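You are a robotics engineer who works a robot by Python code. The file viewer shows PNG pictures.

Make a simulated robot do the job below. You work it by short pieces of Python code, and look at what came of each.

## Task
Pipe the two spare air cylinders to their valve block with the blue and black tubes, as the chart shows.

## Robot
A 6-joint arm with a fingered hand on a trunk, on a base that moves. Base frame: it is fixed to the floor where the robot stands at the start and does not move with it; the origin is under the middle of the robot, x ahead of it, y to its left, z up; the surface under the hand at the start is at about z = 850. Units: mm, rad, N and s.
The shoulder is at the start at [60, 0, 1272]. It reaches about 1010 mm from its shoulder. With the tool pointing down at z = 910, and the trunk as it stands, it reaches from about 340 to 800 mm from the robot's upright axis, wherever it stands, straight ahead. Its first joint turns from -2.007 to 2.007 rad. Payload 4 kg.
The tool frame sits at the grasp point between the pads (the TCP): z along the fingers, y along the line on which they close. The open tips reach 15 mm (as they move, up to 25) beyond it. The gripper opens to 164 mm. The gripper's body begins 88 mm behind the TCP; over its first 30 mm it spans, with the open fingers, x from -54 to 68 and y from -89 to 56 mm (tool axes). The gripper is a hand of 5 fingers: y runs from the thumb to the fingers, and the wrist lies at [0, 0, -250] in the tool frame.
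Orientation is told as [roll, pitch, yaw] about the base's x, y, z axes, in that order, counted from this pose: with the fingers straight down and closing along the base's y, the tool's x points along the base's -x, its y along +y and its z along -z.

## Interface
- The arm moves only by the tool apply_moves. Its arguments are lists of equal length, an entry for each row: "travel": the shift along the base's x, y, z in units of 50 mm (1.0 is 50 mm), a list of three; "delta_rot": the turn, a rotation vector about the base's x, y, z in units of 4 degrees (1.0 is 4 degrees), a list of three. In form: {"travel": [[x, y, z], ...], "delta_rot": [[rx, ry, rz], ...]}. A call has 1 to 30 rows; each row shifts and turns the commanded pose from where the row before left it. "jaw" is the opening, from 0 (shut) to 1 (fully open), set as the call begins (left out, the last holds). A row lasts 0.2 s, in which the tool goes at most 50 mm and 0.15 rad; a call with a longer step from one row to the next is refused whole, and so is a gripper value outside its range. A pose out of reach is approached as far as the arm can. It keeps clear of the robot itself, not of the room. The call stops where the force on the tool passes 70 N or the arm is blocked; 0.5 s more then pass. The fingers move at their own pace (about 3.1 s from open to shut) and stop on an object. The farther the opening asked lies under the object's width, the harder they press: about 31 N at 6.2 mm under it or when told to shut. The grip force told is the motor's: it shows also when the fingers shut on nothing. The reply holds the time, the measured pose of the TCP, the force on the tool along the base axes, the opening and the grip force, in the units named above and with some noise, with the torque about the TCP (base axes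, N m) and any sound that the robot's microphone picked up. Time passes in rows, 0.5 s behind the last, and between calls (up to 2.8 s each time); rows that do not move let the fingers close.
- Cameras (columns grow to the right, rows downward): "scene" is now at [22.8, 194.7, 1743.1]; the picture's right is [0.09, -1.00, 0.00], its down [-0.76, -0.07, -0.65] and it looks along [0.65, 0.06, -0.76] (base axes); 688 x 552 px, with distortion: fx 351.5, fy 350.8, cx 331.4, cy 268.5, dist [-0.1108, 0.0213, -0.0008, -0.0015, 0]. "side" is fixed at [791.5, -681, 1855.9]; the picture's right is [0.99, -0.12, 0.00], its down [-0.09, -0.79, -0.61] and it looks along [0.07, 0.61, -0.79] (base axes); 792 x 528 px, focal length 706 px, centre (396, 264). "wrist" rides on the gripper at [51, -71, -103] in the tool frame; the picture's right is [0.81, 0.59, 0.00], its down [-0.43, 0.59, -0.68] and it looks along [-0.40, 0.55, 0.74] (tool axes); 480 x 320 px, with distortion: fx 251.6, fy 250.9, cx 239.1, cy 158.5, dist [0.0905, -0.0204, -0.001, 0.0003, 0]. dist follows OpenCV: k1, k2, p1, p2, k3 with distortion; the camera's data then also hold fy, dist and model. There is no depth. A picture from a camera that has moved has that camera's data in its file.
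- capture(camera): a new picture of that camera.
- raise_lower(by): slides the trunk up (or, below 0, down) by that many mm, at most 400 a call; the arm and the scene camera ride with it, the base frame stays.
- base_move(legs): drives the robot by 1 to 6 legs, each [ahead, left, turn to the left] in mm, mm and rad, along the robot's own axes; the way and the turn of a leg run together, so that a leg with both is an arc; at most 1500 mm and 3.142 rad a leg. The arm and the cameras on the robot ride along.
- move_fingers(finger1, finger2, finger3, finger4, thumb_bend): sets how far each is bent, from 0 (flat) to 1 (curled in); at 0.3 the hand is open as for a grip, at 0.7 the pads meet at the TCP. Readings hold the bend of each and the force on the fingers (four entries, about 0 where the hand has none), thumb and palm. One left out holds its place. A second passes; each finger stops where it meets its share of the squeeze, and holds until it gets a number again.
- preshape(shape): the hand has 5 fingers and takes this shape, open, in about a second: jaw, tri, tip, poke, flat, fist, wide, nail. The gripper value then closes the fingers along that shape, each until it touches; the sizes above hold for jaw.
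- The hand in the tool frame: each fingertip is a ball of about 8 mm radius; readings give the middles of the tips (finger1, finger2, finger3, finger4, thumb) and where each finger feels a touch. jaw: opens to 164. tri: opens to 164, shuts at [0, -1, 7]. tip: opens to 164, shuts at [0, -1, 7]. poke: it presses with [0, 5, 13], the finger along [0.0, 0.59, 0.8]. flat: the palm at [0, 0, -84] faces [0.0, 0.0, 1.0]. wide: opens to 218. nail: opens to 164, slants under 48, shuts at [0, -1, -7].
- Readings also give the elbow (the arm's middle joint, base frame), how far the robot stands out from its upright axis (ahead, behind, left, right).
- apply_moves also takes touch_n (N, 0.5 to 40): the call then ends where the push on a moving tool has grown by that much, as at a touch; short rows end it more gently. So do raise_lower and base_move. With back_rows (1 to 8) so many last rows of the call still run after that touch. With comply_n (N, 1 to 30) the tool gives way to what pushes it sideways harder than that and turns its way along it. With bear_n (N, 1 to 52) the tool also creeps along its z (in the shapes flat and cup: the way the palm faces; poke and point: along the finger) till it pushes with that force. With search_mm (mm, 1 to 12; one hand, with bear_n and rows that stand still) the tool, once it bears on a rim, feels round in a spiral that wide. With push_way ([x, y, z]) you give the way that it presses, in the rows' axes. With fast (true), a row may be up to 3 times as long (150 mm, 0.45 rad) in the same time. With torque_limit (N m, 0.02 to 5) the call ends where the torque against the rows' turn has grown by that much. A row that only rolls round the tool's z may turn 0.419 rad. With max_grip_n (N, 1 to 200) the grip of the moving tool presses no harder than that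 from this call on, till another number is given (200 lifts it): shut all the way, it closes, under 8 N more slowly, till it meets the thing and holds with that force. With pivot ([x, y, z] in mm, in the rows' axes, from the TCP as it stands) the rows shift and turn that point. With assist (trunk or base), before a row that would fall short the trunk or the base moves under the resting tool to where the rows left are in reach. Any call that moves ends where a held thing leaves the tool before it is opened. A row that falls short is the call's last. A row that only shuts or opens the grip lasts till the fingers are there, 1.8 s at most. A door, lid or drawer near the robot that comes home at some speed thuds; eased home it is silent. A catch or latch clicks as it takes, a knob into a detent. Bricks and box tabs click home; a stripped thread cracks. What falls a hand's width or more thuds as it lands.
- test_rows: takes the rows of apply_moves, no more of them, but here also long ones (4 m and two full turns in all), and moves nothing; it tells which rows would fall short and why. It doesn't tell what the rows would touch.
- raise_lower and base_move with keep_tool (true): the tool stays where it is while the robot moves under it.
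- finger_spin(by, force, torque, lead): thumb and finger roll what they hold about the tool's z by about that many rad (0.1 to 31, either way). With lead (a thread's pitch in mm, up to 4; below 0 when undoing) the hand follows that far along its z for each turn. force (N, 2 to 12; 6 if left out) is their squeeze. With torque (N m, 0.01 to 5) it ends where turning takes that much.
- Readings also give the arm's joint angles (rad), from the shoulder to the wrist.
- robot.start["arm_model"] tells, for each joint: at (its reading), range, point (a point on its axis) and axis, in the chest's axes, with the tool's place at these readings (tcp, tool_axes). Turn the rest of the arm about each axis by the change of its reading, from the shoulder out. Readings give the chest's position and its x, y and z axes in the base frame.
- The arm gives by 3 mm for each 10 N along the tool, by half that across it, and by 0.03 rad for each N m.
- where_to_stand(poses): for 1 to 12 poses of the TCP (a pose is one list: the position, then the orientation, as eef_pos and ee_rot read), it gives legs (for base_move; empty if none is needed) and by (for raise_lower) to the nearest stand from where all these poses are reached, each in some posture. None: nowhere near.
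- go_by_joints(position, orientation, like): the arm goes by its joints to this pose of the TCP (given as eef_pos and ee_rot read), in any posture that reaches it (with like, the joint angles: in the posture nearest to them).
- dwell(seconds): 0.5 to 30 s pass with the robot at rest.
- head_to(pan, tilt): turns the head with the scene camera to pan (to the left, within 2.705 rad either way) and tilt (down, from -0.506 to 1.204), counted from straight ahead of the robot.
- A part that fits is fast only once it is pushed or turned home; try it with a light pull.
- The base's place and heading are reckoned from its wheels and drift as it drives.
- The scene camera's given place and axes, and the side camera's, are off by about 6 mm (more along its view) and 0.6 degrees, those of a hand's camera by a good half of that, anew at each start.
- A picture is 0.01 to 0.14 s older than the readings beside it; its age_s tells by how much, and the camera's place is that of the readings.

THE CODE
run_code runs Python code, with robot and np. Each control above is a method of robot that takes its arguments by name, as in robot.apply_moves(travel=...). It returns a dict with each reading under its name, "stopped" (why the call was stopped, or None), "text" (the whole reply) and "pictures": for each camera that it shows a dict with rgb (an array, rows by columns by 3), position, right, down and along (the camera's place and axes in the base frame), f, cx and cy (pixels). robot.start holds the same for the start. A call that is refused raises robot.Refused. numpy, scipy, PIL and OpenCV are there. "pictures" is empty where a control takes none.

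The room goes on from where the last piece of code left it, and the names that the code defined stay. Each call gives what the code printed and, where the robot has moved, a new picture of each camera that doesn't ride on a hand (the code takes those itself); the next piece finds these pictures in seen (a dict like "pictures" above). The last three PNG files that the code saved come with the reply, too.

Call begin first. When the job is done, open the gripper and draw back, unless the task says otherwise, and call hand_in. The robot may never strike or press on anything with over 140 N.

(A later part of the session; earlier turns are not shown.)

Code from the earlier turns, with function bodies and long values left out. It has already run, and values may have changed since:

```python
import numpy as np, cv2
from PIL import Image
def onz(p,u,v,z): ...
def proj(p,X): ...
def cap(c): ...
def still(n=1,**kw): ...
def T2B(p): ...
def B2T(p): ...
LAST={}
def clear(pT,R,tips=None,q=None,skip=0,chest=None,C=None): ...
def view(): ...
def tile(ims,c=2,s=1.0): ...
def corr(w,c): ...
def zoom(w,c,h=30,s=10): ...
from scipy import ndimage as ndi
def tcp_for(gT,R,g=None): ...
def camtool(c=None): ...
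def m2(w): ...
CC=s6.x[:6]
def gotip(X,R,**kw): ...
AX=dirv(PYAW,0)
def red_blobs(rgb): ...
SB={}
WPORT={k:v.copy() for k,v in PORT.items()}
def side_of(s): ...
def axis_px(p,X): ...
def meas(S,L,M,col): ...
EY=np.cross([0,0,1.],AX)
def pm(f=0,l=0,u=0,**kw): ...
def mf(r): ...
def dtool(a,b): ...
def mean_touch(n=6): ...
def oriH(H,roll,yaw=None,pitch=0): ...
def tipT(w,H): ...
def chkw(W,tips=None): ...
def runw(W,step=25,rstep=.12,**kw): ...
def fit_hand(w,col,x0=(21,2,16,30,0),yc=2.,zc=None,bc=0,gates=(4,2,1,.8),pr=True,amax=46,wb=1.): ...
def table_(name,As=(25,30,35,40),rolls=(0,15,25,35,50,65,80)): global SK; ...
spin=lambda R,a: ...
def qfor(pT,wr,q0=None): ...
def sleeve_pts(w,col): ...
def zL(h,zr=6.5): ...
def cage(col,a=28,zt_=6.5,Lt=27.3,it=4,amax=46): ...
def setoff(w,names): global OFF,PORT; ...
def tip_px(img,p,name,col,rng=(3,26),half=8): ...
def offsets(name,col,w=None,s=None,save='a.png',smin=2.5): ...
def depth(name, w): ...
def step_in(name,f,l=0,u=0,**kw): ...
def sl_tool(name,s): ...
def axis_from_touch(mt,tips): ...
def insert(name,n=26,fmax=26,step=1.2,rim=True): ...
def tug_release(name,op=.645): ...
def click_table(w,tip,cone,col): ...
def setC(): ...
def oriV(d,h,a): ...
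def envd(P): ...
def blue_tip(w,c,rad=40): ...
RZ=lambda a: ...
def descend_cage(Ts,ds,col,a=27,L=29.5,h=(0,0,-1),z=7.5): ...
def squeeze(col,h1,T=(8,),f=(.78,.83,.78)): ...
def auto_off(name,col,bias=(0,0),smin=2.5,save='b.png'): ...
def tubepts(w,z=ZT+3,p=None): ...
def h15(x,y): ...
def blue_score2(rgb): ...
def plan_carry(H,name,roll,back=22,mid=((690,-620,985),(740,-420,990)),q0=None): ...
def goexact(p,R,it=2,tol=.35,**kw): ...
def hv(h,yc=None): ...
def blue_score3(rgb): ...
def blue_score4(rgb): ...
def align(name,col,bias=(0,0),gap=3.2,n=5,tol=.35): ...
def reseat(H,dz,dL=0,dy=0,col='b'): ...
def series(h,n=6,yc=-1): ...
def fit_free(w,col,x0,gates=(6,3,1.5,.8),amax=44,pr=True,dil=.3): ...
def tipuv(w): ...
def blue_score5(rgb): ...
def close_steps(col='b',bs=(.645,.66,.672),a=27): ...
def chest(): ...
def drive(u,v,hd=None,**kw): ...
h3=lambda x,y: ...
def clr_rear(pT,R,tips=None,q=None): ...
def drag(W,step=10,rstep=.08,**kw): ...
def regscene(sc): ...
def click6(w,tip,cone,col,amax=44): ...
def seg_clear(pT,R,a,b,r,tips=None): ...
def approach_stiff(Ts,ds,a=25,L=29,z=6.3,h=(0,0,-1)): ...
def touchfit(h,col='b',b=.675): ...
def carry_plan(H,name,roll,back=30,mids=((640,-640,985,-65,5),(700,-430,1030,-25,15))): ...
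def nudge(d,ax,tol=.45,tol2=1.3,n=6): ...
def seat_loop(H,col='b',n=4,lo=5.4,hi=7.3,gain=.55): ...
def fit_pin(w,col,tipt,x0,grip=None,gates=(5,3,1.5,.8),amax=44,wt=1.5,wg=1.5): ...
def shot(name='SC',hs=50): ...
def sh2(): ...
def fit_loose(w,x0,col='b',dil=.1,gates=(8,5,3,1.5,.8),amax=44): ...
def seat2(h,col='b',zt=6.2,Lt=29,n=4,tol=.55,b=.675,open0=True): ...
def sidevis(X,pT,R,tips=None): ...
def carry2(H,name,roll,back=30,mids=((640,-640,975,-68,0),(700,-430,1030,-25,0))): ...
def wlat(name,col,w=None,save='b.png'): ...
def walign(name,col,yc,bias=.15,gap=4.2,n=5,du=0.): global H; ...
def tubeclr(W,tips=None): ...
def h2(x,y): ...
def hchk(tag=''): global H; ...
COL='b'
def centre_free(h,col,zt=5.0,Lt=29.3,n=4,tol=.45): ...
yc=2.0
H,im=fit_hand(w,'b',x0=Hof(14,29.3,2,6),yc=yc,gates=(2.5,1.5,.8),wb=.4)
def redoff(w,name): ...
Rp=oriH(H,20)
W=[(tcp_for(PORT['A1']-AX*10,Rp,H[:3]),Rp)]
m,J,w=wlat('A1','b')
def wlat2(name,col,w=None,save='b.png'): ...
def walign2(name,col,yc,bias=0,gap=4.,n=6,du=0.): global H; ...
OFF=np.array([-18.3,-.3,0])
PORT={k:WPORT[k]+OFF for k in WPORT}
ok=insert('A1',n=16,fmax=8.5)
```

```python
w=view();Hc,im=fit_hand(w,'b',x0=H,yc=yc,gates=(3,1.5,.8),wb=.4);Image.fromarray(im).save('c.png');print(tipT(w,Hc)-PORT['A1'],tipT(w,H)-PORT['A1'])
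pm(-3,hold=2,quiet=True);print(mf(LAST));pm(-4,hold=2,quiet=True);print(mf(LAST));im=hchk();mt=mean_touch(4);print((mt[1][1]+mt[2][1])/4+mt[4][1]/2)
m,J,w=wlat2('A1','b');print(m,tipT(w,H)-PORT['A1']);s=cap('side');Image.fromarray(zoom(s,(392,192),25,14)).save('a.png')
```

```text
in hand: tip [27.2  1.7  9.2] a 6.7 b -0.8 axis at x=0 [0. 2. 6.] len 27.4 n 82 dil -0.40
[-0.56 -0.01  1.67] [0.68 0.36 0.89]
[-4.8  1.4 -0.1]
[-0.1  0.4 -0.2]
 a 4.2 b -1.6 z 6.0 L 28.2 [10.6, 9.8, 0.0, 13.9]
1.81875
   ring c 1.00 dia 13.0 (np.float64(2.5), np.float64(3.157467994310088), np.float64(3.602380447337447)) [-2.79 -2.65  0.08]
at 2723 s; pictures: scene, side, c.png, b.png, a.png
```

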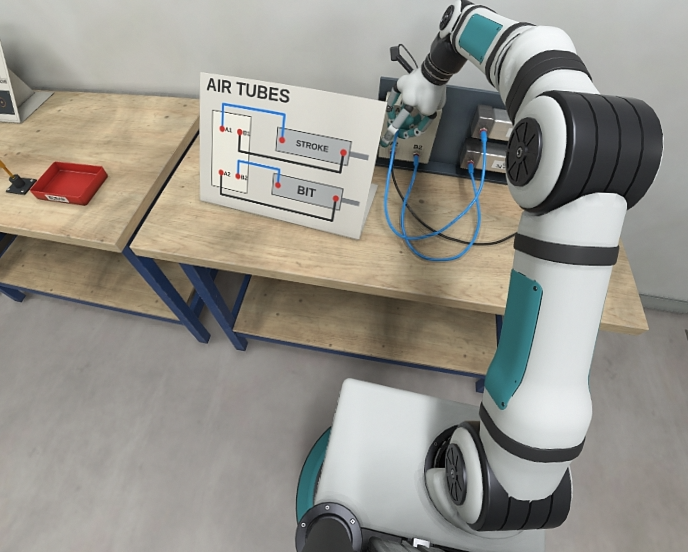

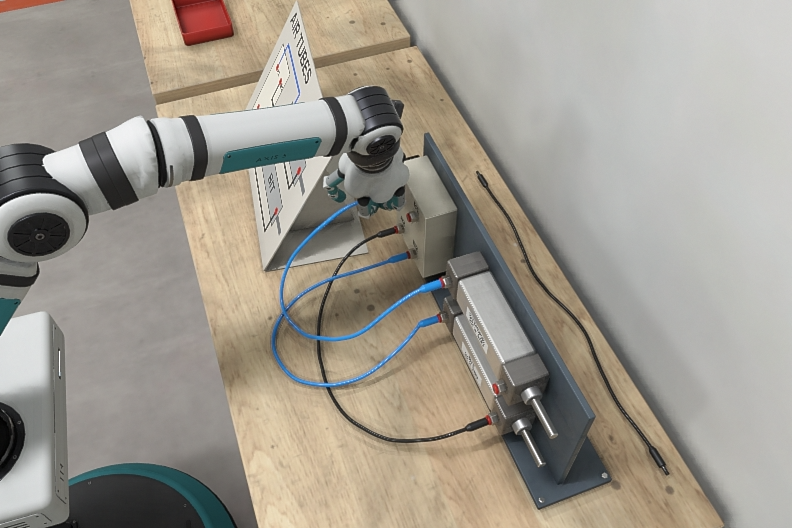

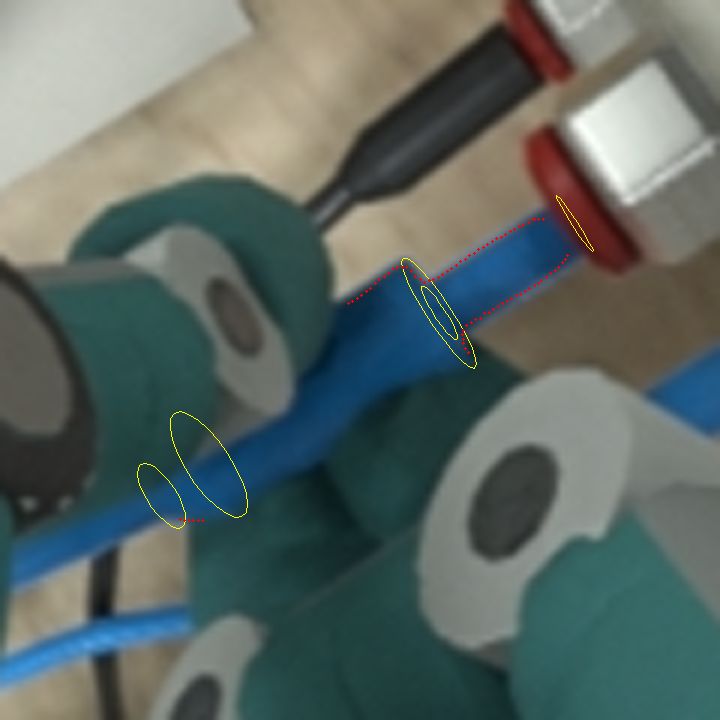

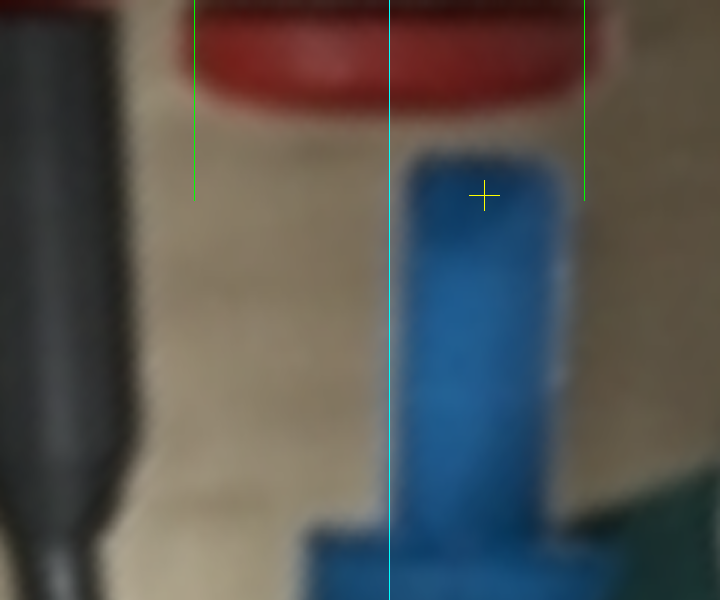

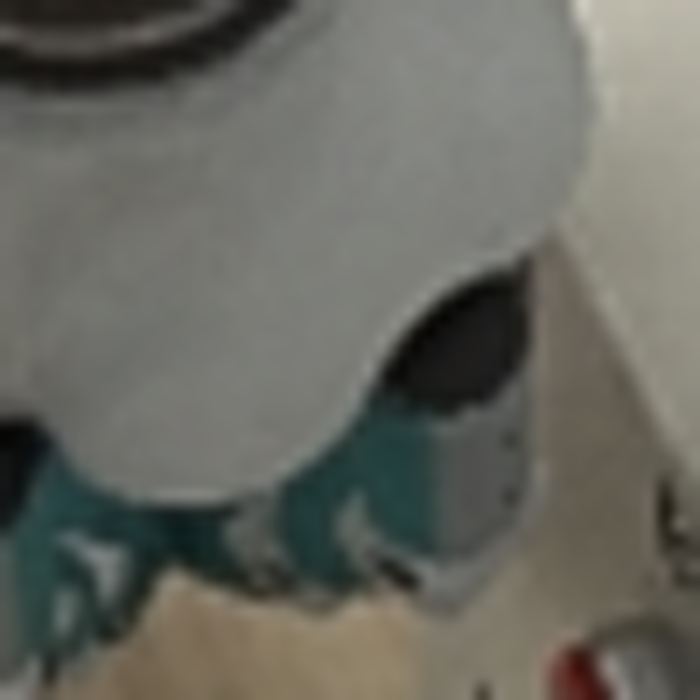

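```python
def creep_in(name,col,yc,du=0.,n=16,stop=8.5,dmax=8.,step=1.1):
    global H
    ims=[];F=mf(LAST);H0=H.copy()
    for i in range(n):
        w=view();e=tipT(w,H)-PORT[name];g=-(e@AX);l=u=0
        if g>-1.5:
            S,L,M,vis,J,Ja=tip_px(w['rgb'],corr(w,CC),name,col,half=12)
            c=ringc(vis,L);p_=corr(w,CC);B=red_blobs(w['rgb']);uv=proj(p_,T2B(PORT[name]+AX*2));cb=B[np.linalg.norm(B[:,:2]-uv,axis=1).argmin(),:2]
            e_,n_,sa,J2,Ja2=axis_px(p_,PORT[name]);tp_=proj(camtool(),H[:3]);lat=((tp_-cb)@n_)/np.linalg.norm(J2)-c
            u=e[2]-du;l=(lat-J[1]*u)/J[0];print('  g %.1f lat %.2f l %.2f u %.2f'%(g,lat,l,u),end=' ')
        f=step if np.hypot(l,u)<.8 or g>3.5 else (.3 if g>1.2 else -.6)
        r,im,d=step_in(name,f,-l*.6,-u*.55);ims.append(im);F=mf(r)
        if r['stopped'] or F[0]<-stop or (F[0]<-3 and g>-1.) or g<-dmax or min(r['finger forces'][1:3])<3: break
    k=np.unique(np.linspace(0,len(ims)-1,10).round().astype(int));tile([ims[j] for j in k],5).save('a.png')
def ringc(vis,L):
    a=vis.astype(float);red=(a[...,0]-np.maximum(a[...,1],a[...,2]))/(a.sum(2)+20);pr=ndi.gaussian_filter1d(red[4:10].mean(0),1.5)
    bg=np.median(np.r_[pr[:25],pr[-25:]]);thr=bg+(np.median(pr[80:160])-bg)*.45;lab,_=ndi.label(pr>thr);k=np.where(lab==lab[120])[0];return (L[k[0]]+L[k[-1]])/2
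pm(-3,hold=2,quiet=True);yc=1.9;im=hchk()
Rp=oriH(H,20,pitch=2);r=gotip(PORT['A1']-AX*6.5,Rp,step=2,rstep=.02,quiet=True)
ok=walign2('A1','b',yc,gap=4.5,du=-.3);print(ok)
if ok: creep_in('A1','b',yc,du=-.3)
```

```text
a 4.4 b -1.5 z 5.9 L 28.3 [10.7, 9.8, 0.0, 14.1]
   ring c 1.40 dia 12.8 gap 6.5 lat -0.74 ang 1.0 l 0.71 u -0.21 model [-7.5  1.9 -0.5] a 5.1 z 6.1
   ring c 1.45 dia 12.5 gap 5.0 lat 0.14 ang 1.2 l -0.25 u -0.36 model [-5.3  1.3 -0.7] a 3.9 z 5.9
True
  g 5.2 lat -0.06 l -0.03 u -0.36 f 1.1 depth -5.1 F [ 0.2  0.2 -0.8] ff [0.1, 10.7, 9.9, 0.0, 14.0]  
  g 5.2 lat -0.07 l -0.03 u -0.36 f 1.1 depth -3.6 F [ 0.5 -0.3  0.3] ff [0.0, 10.7, 9.8, 0.0, 14.1]  
  g 5.5 lat -0.34 l 0.09 u -1.01 f 1.1 depth -1.9 F [-0.1  0.2 -0.4] ff [0.0, 10.7, 9.8, 0.1, 14.0]  
  g 2.9 lat -0.29 l 0.20 u -0.35 f 1.1 depth -0.5 F [-0.1 -0.1 -0.6] ff [0.1, 10.8, 9.6, 0.1, 13.9]  
  g 2.0 lat -0.26 l 0.24 u -0.11 f 1.1 depth 0.3 F [-0.   0.3 -0.4] ff [0.0, 10.7, 9.8, 0.0, 14.0]  
  g -0.1 lat 0.42 l -0.10 u 1.31 f -0.6 depth -0.3 F [ 0.3  0.2 -0.5] ff [0.0, 10.6, 9.8, 0.0, 13.9]  
  g 0.5 lat 0.69 l -0.43 u 1.11 f -0.6 depth -1.2 F [ 0.   0.1 -0. ] ff [0.0, 10.7, 9.9, 0.0, 14.0]  
  g 1.3 lat 0.05 l -0.05 u 0.03 f 1.1 depth 0.7 F [-0.2 -0.1  0.2] ff [0.0, 10.8, 9.7, 0.0, 14.1]  
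  g -0.7 lat 0.99 l -1.19 u -0.60 f -0.6 depth -0.1 F [-0.3 -0.2 -0.2] ff [0.0, 10.7, 9.8, 0.0, 13.9]  
  g 1.7 lat 0.32 l -0.15 u 0.69 f 1.1 depth 0.5 F [ 0.1 -0.   0.3] ff [0.0, 10.7, 9.8, 0.1, 14.0]  
  g 0.0 lat -0.66 l 0.50 u -0.67 f -0.6 depth -0.1 F [-0.2  0.2 -0.7] ff [0.0, 10.8, 9.7, 0.0, 14.0]  
  g 0.1 lat -0.07 l -0.03 u -0.39 f 1.1 depth 0.8 F [-0.3  0.4  0. ] ff [0.0, 10.3, 9.8, 0.1, 14.1]  
  g -0.0 lat 0.14 l -0.13 u 0.06 f 1.1 depth 1.2 F [-4.   0.3 -0. ] ff [0.0, 10.8, 10.2, 0.0, 14.1]
at 2745 s; pictures: scene, side, b.png, a.png
```

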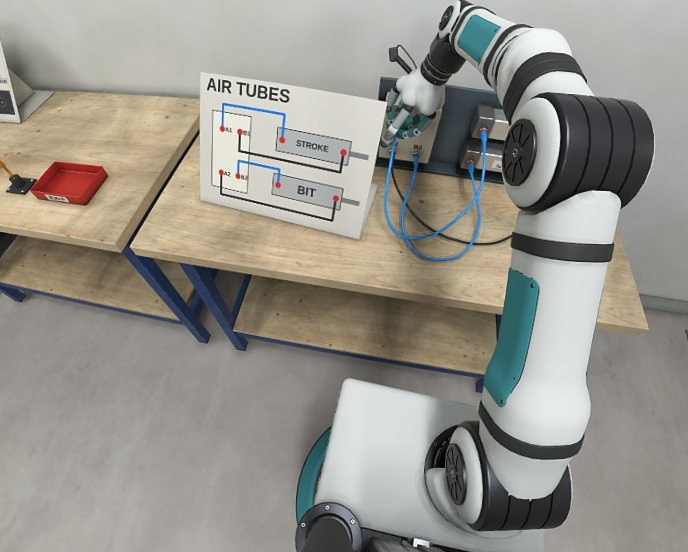

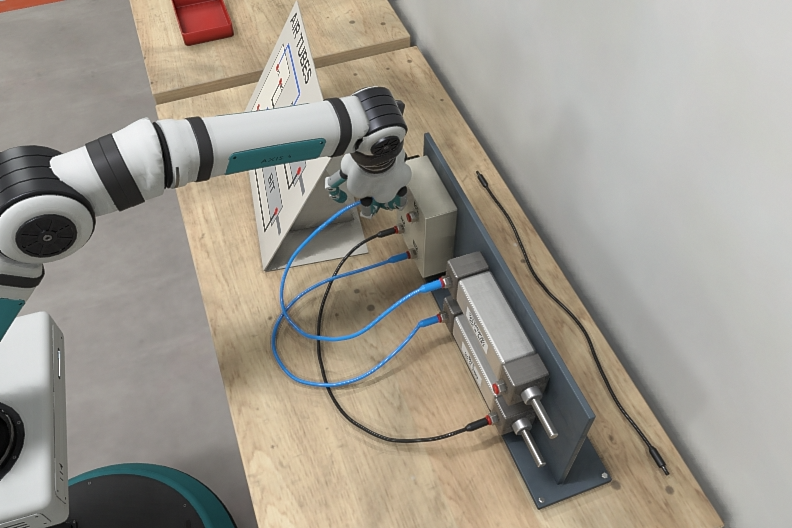

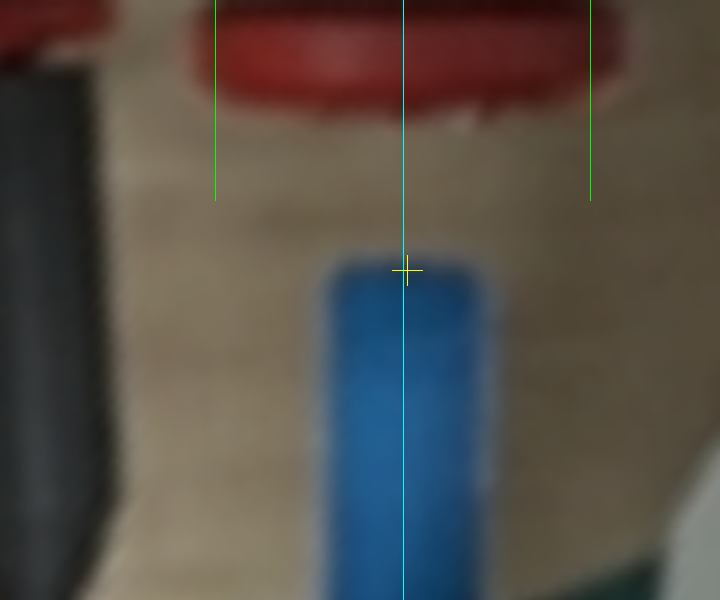

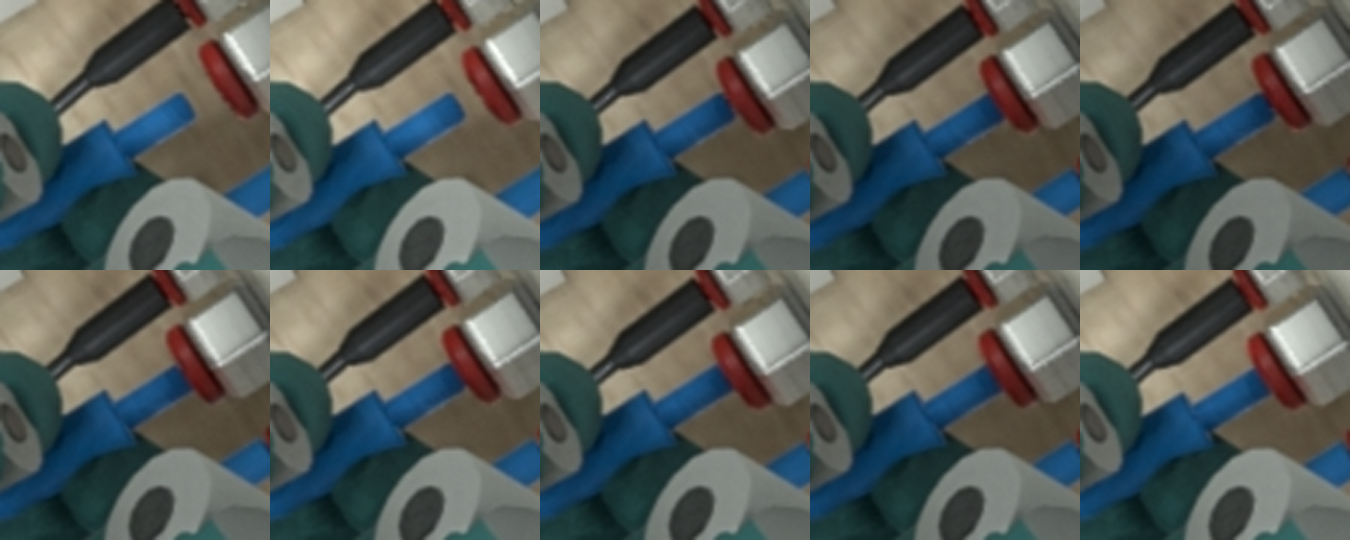

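```python
pm(-4.5,0,-1.0,hold=2,quiet=True);im=hchk()
ok=walign2('A1','b',yc,gap=3.8,du=-1.6);print(ok)
if ok: creep_in('A1','b',yc,du=-1.6,n=18)
```

```text
a 3.8 b -1.3 z 6.0 L 28.2 [11.0, 9.8, 0.0, 14.1]
   ring c 1.30 dia 13.4 gap 2.5 lat -0.27 ang 1.5 l 0.53 u 0.95 model [-2.1  0.1 -0.6] a 3.1 z 5.9
   ring c 1.20 dia 12.8 gap 3.8 lat 0.36 ang 1.9 l -0.58 u -0.77 model [-4.8  0.  -2.4] a 3.8 z 5.9
   ring c 1.05 dia 13.1 gap 3.8 lat -0.31 ang 1.8 l 0.66 u 1.25 model [-2.8  1.3 -0.4] a 3.2 z 5.9
   ring c 1.05 dia 13.1 gap 4.0 lat -0.07 ang 1.6 l -0.13 u -0.77 model [-4.3  0.2 -2.4] a 3.8 z 5.9
   ring c 0.95 dia 13.1 gap 4.0 lat -0.10 ang 1.7 l -0.04 u -0.53 model [-4.2  0.2 -2.1] a 3.4 z 5.9
True
  g 4.2 lat -0.16 l 0.02 u -0.53 f 1.1 depth -2.4 F [ 0.3  0.5 -0.5] ff [0.1, 11.0, 9.8, 0.1, 14.1]  
  g 2.7 lat -0.32 l 0.12 u -0.80 f 0.3 depth -2.0 F [ 0.2  0.2 -0.3] ff [0.0, 11.1, 9.9, 0.0, 14.1]  
  g 3.0 lat -0.01 l -0.07 u -0.30 f 1.1 depth -0.1 F [-0.3  0.5  0.1] ff [0.1, 11.1, 10.0, 0.1, 14.1]  
  g 1.5 lat 0.14 l 0.22 u 1.38 f 0.3 depth -0.4 F [-0.4 -0.2 -0.1] ff [0.0, 11.1, 9.9, 0.0, 14.1]  
  g 0.7 lat 0.54 l -0.53 u 0.09 f 1.1 depth 0.5 F [ 0.   0.1 -0.2] ff [0.0, 11.1, 9.9, 0.0, 14.1]  
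  g 0.3 lat 0.62 l -0.67 u -0.11 f 1.1 depth 1.3 F [-2.5 -0.2  0.5] ff [0.0, 11.0, 9.9, 0.0, 14.0]  
  g -0.0 lat -0.32 l 0.28 u -0.19 f 1.1 depth 1.5 F [-4.6 -0.2 -0.2] ff [0.1, 11.1, 10.2, 0.0, 13.9]
at 2761 s; pictures: scene, side, b.png, a.png
```

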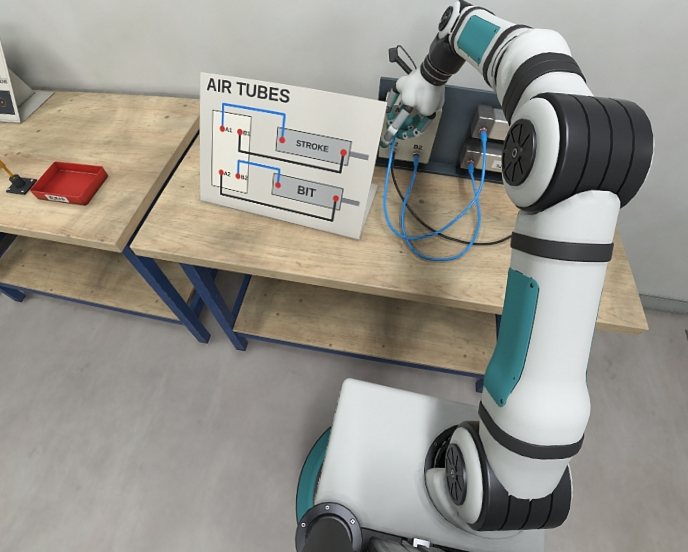

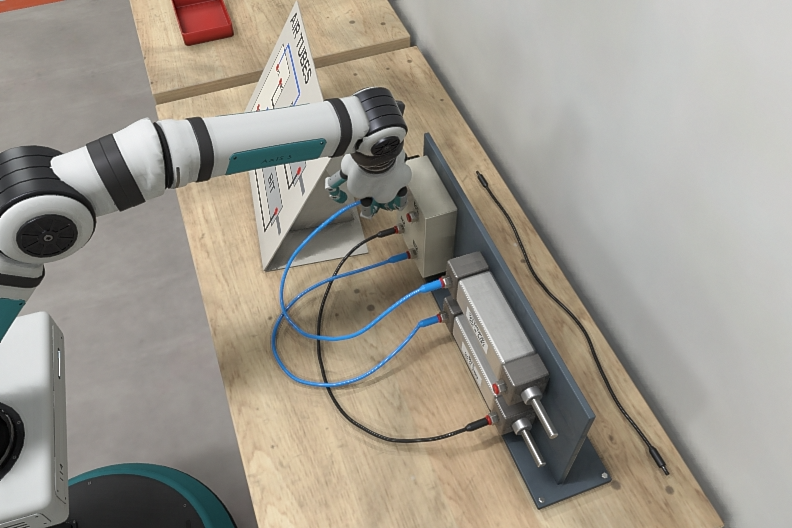

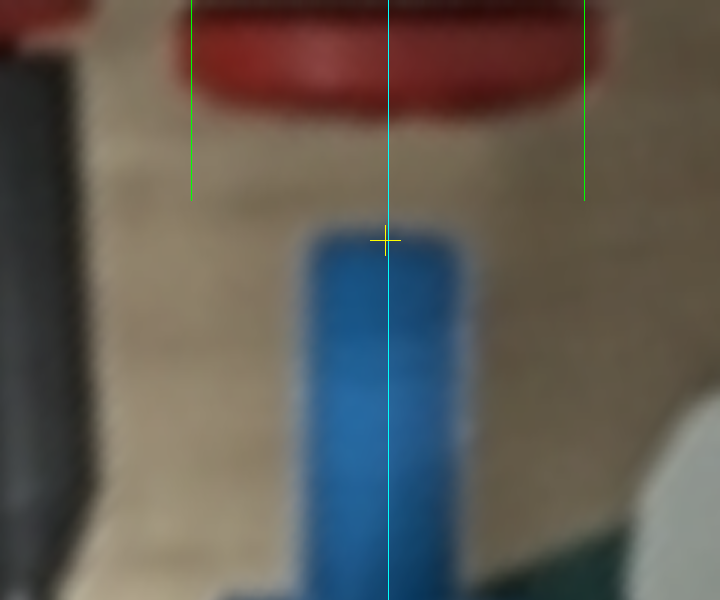

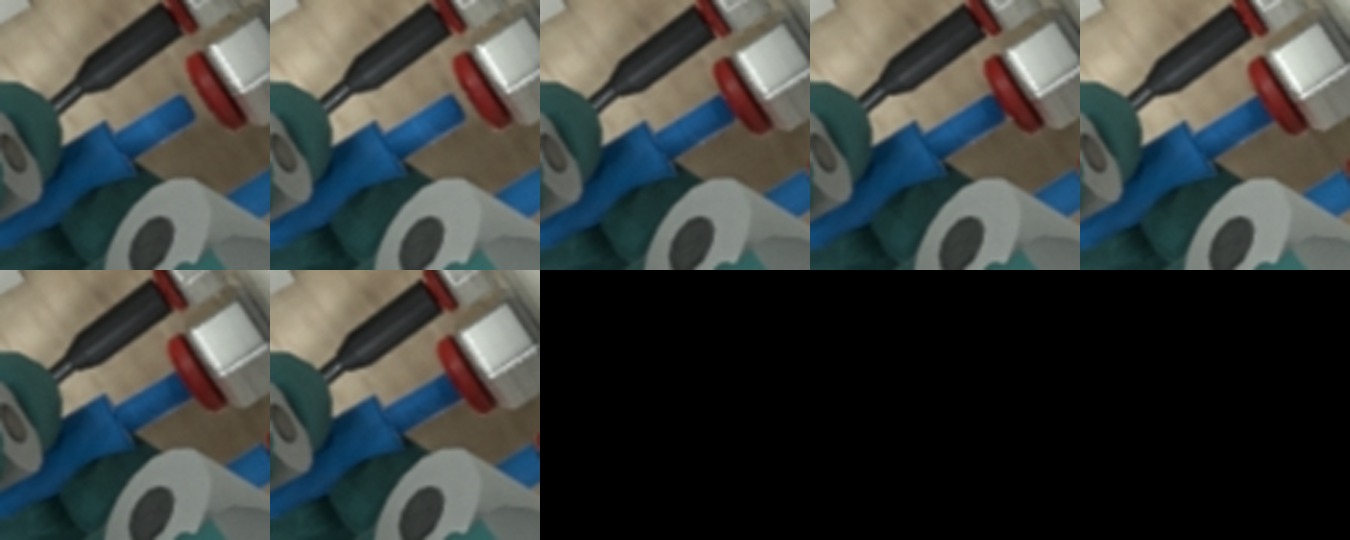

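```python
pm(-5,0,0,hold=2,quiet=True);pm(-4,0,0,hold=2,quiet=True);im=hchk()
for pit,roll in[(15,20),(20,20),(25,20),(25,25),(30,25),(30,20)]:
    Rq=oriH(H,roll,pitch=pit);X1=PORT['A1']-AX*7;pe=tcp_for(X1,Rq,H[:3]);print(pit,roll,sidevis(X1-B2T(Rq@dtool(*H[3:]))*2,pe,Rq),clear(pe,Rq,LAST['fingertips']))
```

```text
a 2.4 b -1.3 z 5.8 L 28.2 [11.3, 9.8, 0.1, 14.2]
15 20 -6.4 {'table': 142, 'panel': 23, 'fit': 15, 'chart': 11, 'wall': 326}
20 20 -1.0 {'table': 135, 'panel': 25, 'fit': 16, 'chart': 11, 'wall': 328}
25 20 2.1 {'table': 129, 'panel': 26, 'fit': 17, 'chart': 10, 'wall': 329}
25 25 -3.3 {'table': 130, 'panel': 25, 'fit': 14, 'chart': 15, 'wall': 328}
30 25 3.7 {'table': 124, 'panel': 25, 'fit': 15, 'chart': 15, 'wall': 328}
30 20 7.6 {'table': 122, 'panel': 26, 'fit': 18, 'chart': 10, 'wall': 329}
at 2763 s; pictures: scene, side
```

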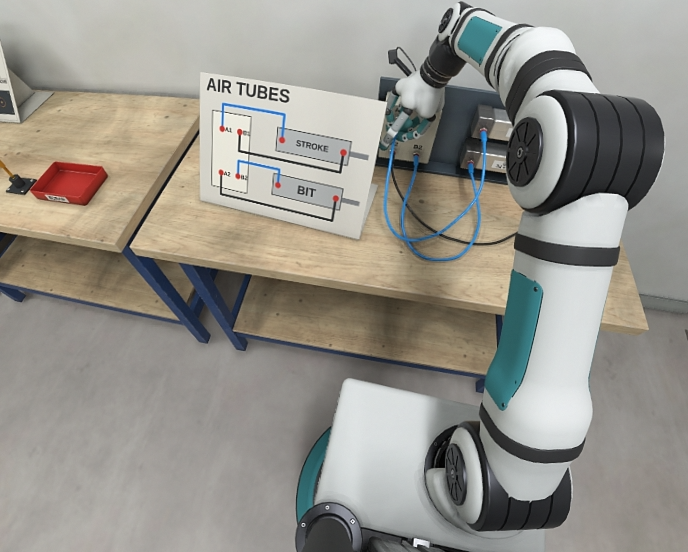

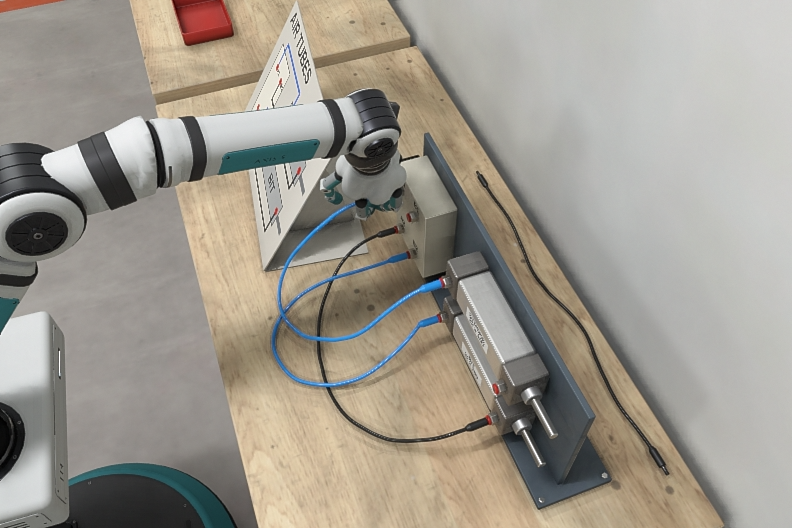

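```python
Rq=oriH(H,20,pitch=26);X1=PORT['A1']-AX*6
W=[(tcp_for(X1,oriH(H,20,pitch=k),H[:3]),oriH(H,20,pitch=k)) for k in(10,18,26)]
if chkw(W,tips=LAST['fingertips']):
    r=runw(W,step=4,rstep=.04,touch_n=3);still(3);im=hchk();w=view();s=cap('side');print('model',tipT(w,H)-PORT['A1'],SB['A1'])
    Image.fromarray(np.hstack([zoom(w,(295,120),30,10),zoom(s,(393,192),15,20)])).save('a.png');sp=side_of(s)
    print('side px model tip, port',proj(sp,T2B(tipT(w,H))),proj(sp,T2B(PORT['A1'])),proj(sp,T2B(PORT['A1']+AX*2)))
    o=offsets('A1','b',w=w,s=s,save='b.png')
```

```text
way {'table': 127, 'panel': 18, 'fit': 13, 'chart': 10, 'wall': 300} ikerr 0.0 margin 0.28 min|q5| 0.62 qend [-0.23  0.39  0.    1.64  0.45  0.62  1.41]
at [ 834.8  -61.1 1013.2] F [ 0.5  0.2 -1.1] err [-2.  -3.2  1.1] rot 0.07deg q [-0.22  0.38  0.    1.65  0.46  0.61  1.4 ] 
 a 2.6 b -0.8 z 6.0 L 28.3 [11.6, 9.7, 0.0, 14.4]
model [-7.48 -3.69  1.11] [395.14 191.23]
side px model tip, port [390.38 193.62] [394.06 191.5 ] [395.21 191.19]
  gap 9.0 lat 3.90 ang 7.5 n 37 J(left,up) [-0.97  0.24]
  gap 6.0 lat 5.70 ang -1.4 n 37 J(left,up) [-0.74 -0.67]
  tip offset (left,up): [-4.8 -3.2]
at 2768 s; pictures: scene, side, a.png, b.png
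```

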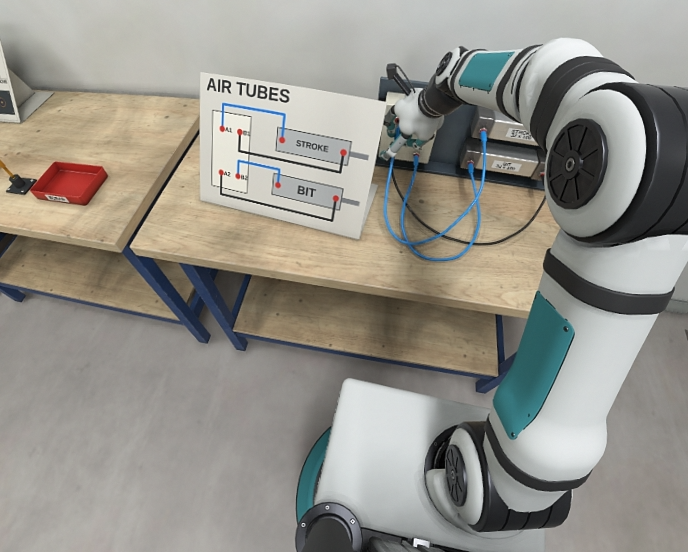

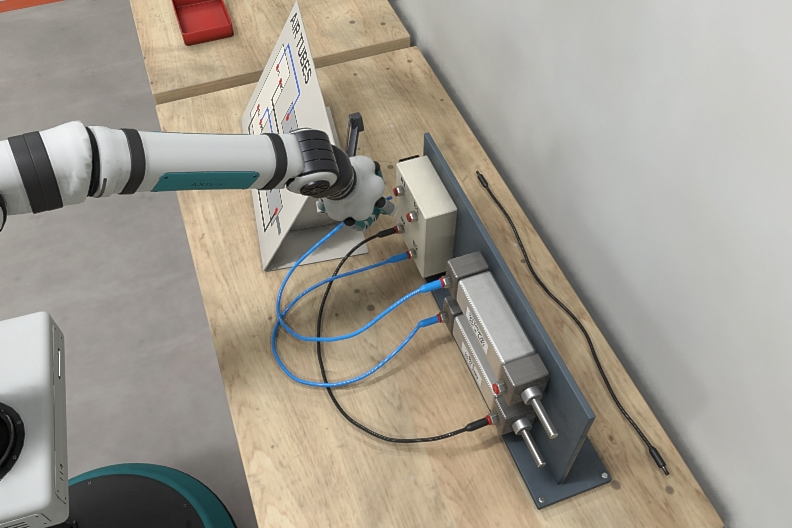

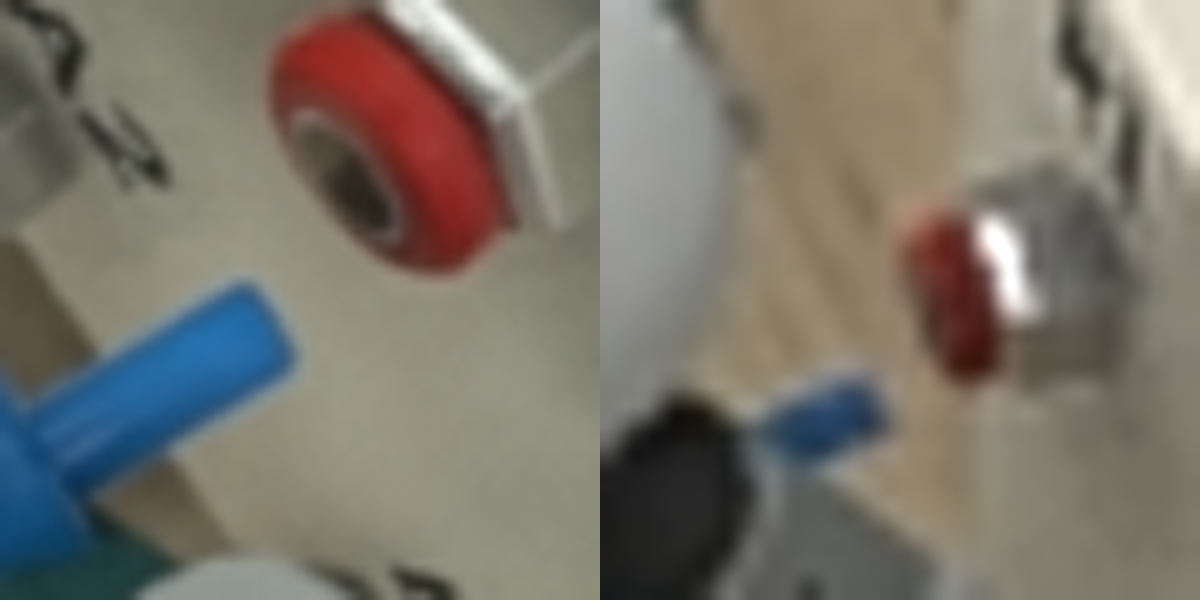

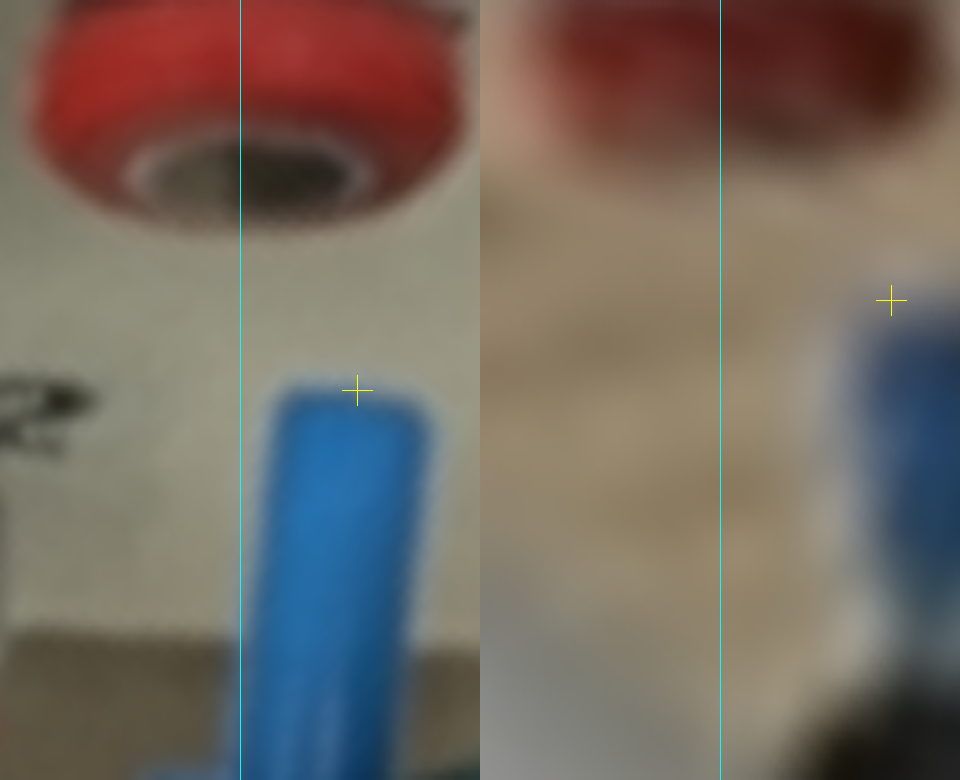

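```python
cam=np.array([51,-71,-103.]);ry=(H[:3]-cam)/np.linalg.norm(H[:3]-cam);tp_=H[:3]+ry*5.2;print(tp_)
ims=[]
for bc_ in(-1,2.5,5.5):
    h_,im=fit_hand(w,'b',x0=np.r_[tp_,10,bc_],yc=yc,bc=bc_,wb=5,gates=(3,1.5,.8));ims.append(cv2.resize(im,(480,480)))
    e=tipT(w,h_)-PORT['A1'];print('  T',e.round(1),'side lat %.1f'%(-.74*(e@EY)-.67*e[2]))
tile(ims,3).save('a.png');Image.fromarray(zoom(w,(255,135),45,10)).save('b.png')
```

```text
[27.41  4.33 11.5 ]
in hand: tip [28.3  1.4  7.1] a 2.2 b -1.0 axis at x=0 [0.  1.9 6. ] len 28.3 n 97 dil -0.15
  T [-7.6 -3.6  1.3] side lat 1.6
in hand: tip [28.1  3.2  9.5] a 6.4 b 2.5 axis at x=0 [0.  2.  6.3] len 28.3 n 99 dil -0.12
  T [-6.4 -4.4 -1.4] side lat 4.0
in hand: tip [27.7  4.7 11.6] a 10.2 b 5.5 axis at x=0 [0.  2.  6.6] len 28.3 n 100 dil -0.09
  T [-5.6 -5.1 -3.8] side lat 6.1
at 2768 s; pictures: a.png, b.png
```

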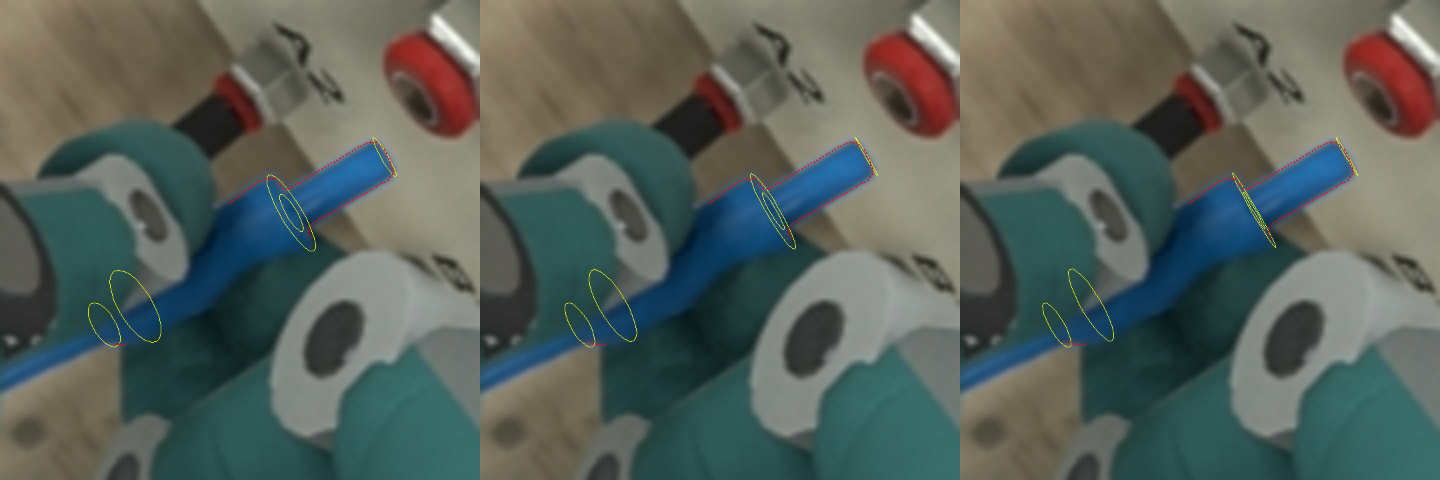

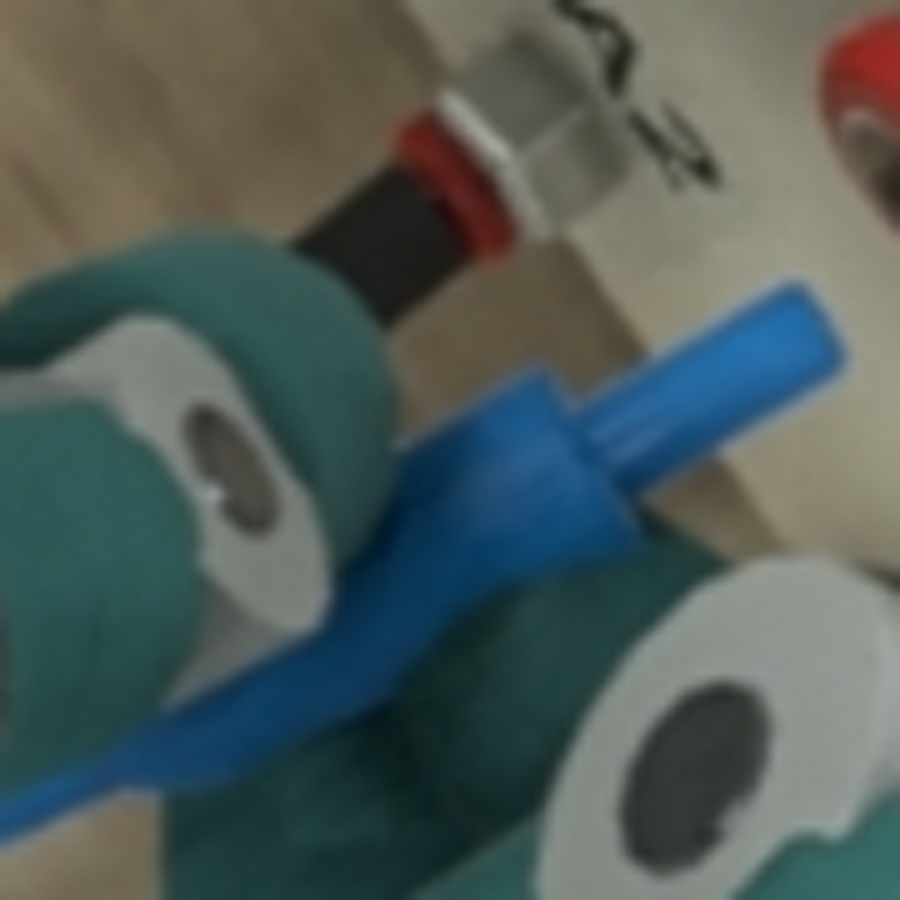

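```python
H=h_.copy();FH=dict(bc=5.5,wb=5)
def hchk(tag=''):
    global H
    w=view();H,im=fit_hand(w,COL,x0=H,yc=yc,gates=(3,2,1.5,.8),pr=False,**FH);print(tag,'a %.1f b %.1f z %.1f L %.1f'%(H[3],H[4],*zL(H)),[LAST['finger forces'][j] for j in(1,2,3,4)]);return cv2.resize(im,(360,360))
def walign2(name,col,yc,bias=0,gap=4.,n=6,du=0.):
    global H
    for i in range(n):
        m,J,w=wlat2(name,col);H,_=fit_hand(w,col,x0=H,yc=yc,gates=(2,1.2,.8),pr=False,**FH)
        if m is None: print('no tip');return False
        e=tipT(w,H)-PORT[name];u=e[2]-du;l=(m[1]-bias-J[1]*u)/J[0];print('gap %.1f lat %.2f ang %.1f'%m[:3],'l %.2f u %.2f'%(l,u),'model',e.round(1),'a %.1f z %.1f'%(H[3],zL(H)[0]))
        if abs(m[1]-bias)<.4 and abs(u)<.7 and m[0]<gap+1.2: return True
        k=.85 if np.hypot(l,u)>1 else .7;pm(np.clip(m[0]-gap,-1.5,3.5),-l*k,-u*k*.7,hold=3,quiet=True)
    return False
X1=PORT['A1']-AX*8;W=[(tcp_for(X1,oriH(H,20,pitch=k),H[:3]),oriH(H,20,pitch=k)) for k in(12,1)]
print(clear(tcp_for(PORT['A1']+AX*8,W[-1][1],H[:3]),W[-1][1],LAST['fingertips']))
chkw(W,tips=LAST['fingertips']);r=runw(W,step=4,rstep=.04,touch_n=3);still(2);im=hchk()
ok=walign2('A1','b',yc,gap=4.2);print(ok)
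if ok: creep_in('A1','b',yc,n=18)
```

```text
{'table': 154, 'panel': 4, 'fit': 11, 'chart': 19, 'wall': 302}
way {'table': 130, 'panel': 20, 'fit': 18, 'chart': 8, 'wall': 318} ikerr 0.0 margin 0.37 min|q5| 0.65 qend [-0.21  0.53  0.    1.34  0.37  1.04  1.52]
at [ 833.4  -55.7 1024.3] F [-0.2 -0.1 -0.2] err [ 0.1  2.6 -1. ] rot 0.10deg q [-0.21  0.52  0.    1.34  0.37  1.04  1.52] 
 a 10.6 b 5.5 z 6.5 L 28.3 [11.1, 9.7, 0.1, 14.1]
   ring c 1.15 dia 13.7 gap 8.5 lat -1.46 ang -0.1 l 1.27 u -0.90 model [-7.9  2.3 -0.9] a 10.8 z 6.4
   ring c 1.20 dia 13.2 gap 4.8 lat -0.48 ang -0.2 l 0.67 u 0.65 model [-3.7  0.9  0.6] a 10.7 z 6.5
   ring c 1.25 dia 13.3 gap 3.2 lat -0.79 ang -0.4 l 0.83 u 0.01 model [-2.4  1.9  0. ] a 10.6 z 6.5
   ring c 1.10 dia 13.8 gap 4.5 lat 0.80 ang -0.0 l -0.57 u 0.98 model [-3.5 -0.6  1. ] a 10.4 z 6.5
   ring c 1.70 dia 13.6 gap 4.0 lat 0.65 ang -0.1 l -0.84 u -0.65 model [-3.8 -0.2 -0.7] a 10.4 z 6.5
   ring c 1.10 dia 13.4 gap 4.5 lat 0.25 ang -0.1 l -0.48 u -0.78 model [-4.6  0.5 -0.8] a 10.4 z 6.5
False
at 2779 s; pictures: scene, side, b.png
```

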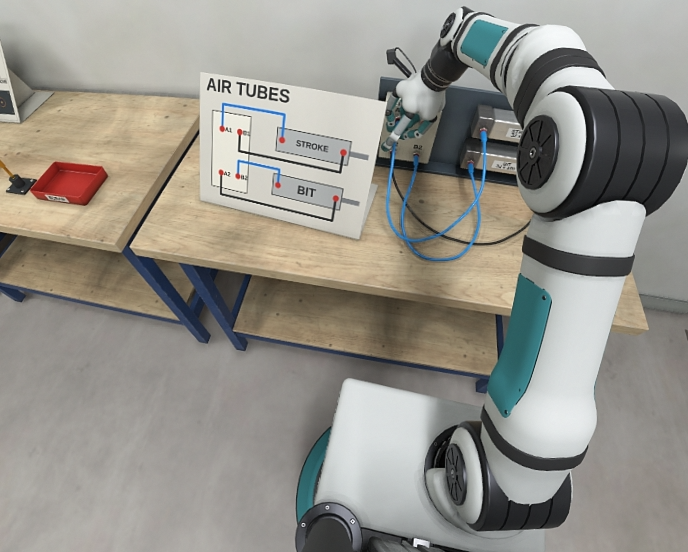

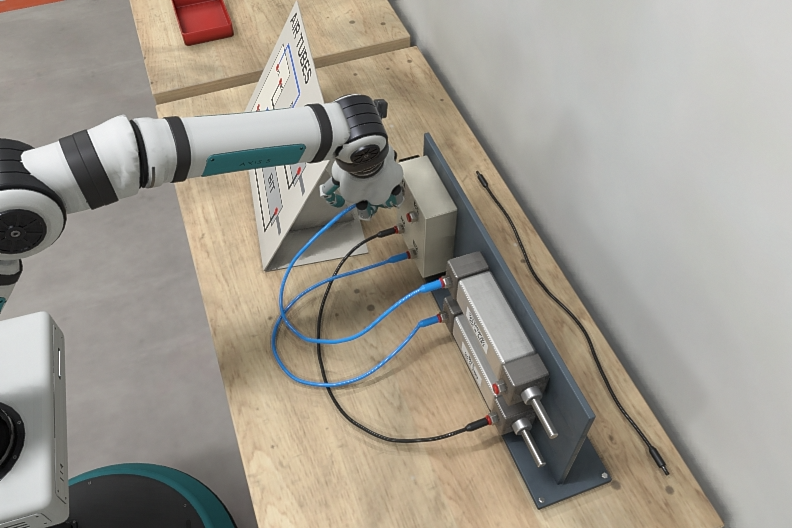

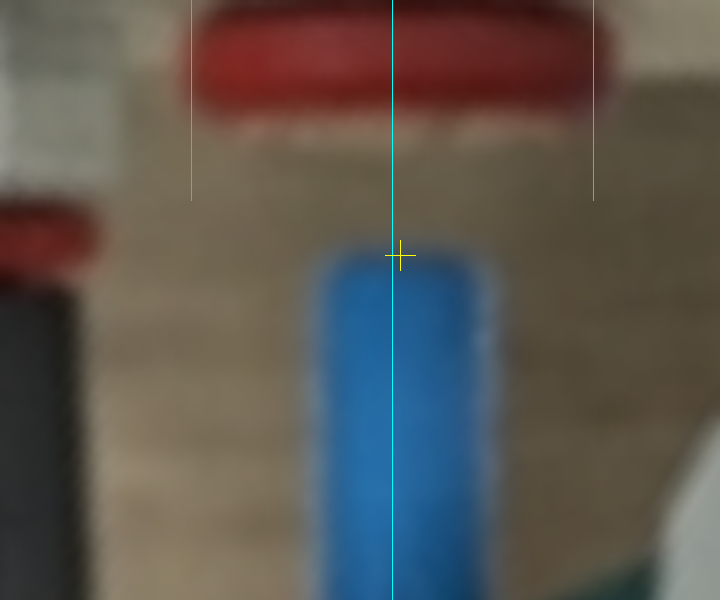

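```python
creep_in('A1','b',yc,n=20)
```

```text
g 3.8 lat -0.31 l 0.59 u 0.95 f 1.1 depth -3.7 F [-0.1  0.1 -0.2] ff [0.0, 11.1, 9.8, 0.1, 14.2]  
  g 3.1 lat -0.49 l 0.20 u -1.12 f 0.3 depth -3.2 F [-0.2 -0.2  0.3] ff [0.0, 11.2, 9.8, 0.0, 14.2]  
  g 2.2 lat -0.12 l -0.01 u -0.53 f 1.1 depth -1.4 F [ 0.1  0.3 -0.5] ff [0.0, 11.2, 9.8, 0.1, 14.2]  
  g 1.7 lat -0.00 l -0.07 u -0.26 f 1.1 depth -0.7 F [-0.2 -0.1 -0.4] ff [0.1, 11.1, 9.9, 0.1, 14.2]  
  g 0.2 lat 0.65 l -0.49 u 0.66 f -0.6 depth -1.3 F [-0.4  0.  -0.4] ff [0.0, 11.2, 9.7, 0.1, 14.2]  
  g 0.4 lat -0.66 l 0.81 u 0.45 f -0.6 depth -2.0 F [ 0.   0.1 -0.1] ff [0.0, 11.2, 9.8, 0.0, 14.2]  
  g 1.1 lat -0.47 l 0.53 u 0.15 f 1.1 depth -0.4 F [ 0.2  0.2 -0.3] ff [0.0, 11.1, 9.7, 0.0, 14.2]  
  g 0.1 lat 0.55 l -0.47 u 0.37 f 1.1 depth 0.9 F [-0.3  0.2 -0.3] ff [0.1, 11.4, 9.8, 0.0, 14.1]  
  g -1.4 lat -0.39 l 0.46 u 0.18 f 1.1 depth 1.6 F [-0.6 -0.1  0.3] ff [0.0, 11.2, 9.8, 0.0, 14.2]  
f 1.1 depth 2.2 F [-0.9  0.   0.5] ff [0.0, 10.9, 9.8, 0.1, 14.2]  
f 1.1 depth 2.6 F [-1.4  1.7 -0.4] ff [0.1, 10.4, 10.1, 0.1, 14.6]  
f 1.1 depth 3.6 F [-3.5  1.   0. ] ff [0.0, 10.0, 9.9, 0.1, 14.5]  
f 1.1 depth 4.1 F [-3.8  0.4 -0.4] ff [0.0, 10.7, 10.0, 0.0, 14.7]  
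f 1.1 depth 5.0 F [-5.2  0.9  0. ] ff [0.1, 10.2, 10.3, 0.1, 14.9]  
f 1.1 depth 5.6 F [-6.8  0.8 -0.6] ff [0.1, 10.5, 10.3, 0.1, 15.2]  
f 1.1 depth 7.8 F [-5.4  1.5 -0.3] ff [0.0, 10.9, 10.3, 0.1, 15.1]  
f 1.1 depth 8.1 F [-6.2  0.6 -0.9] ff [0.0, 11.2, 10.4, 0.0, 14.7]  
f 1.1 depth 8.6 F [-6.7  1.  -0.7] ff [0.0, 11.1, 10.3, 0.1, 14.6]
at 2804 s; pictures: scene, side, a.png
```

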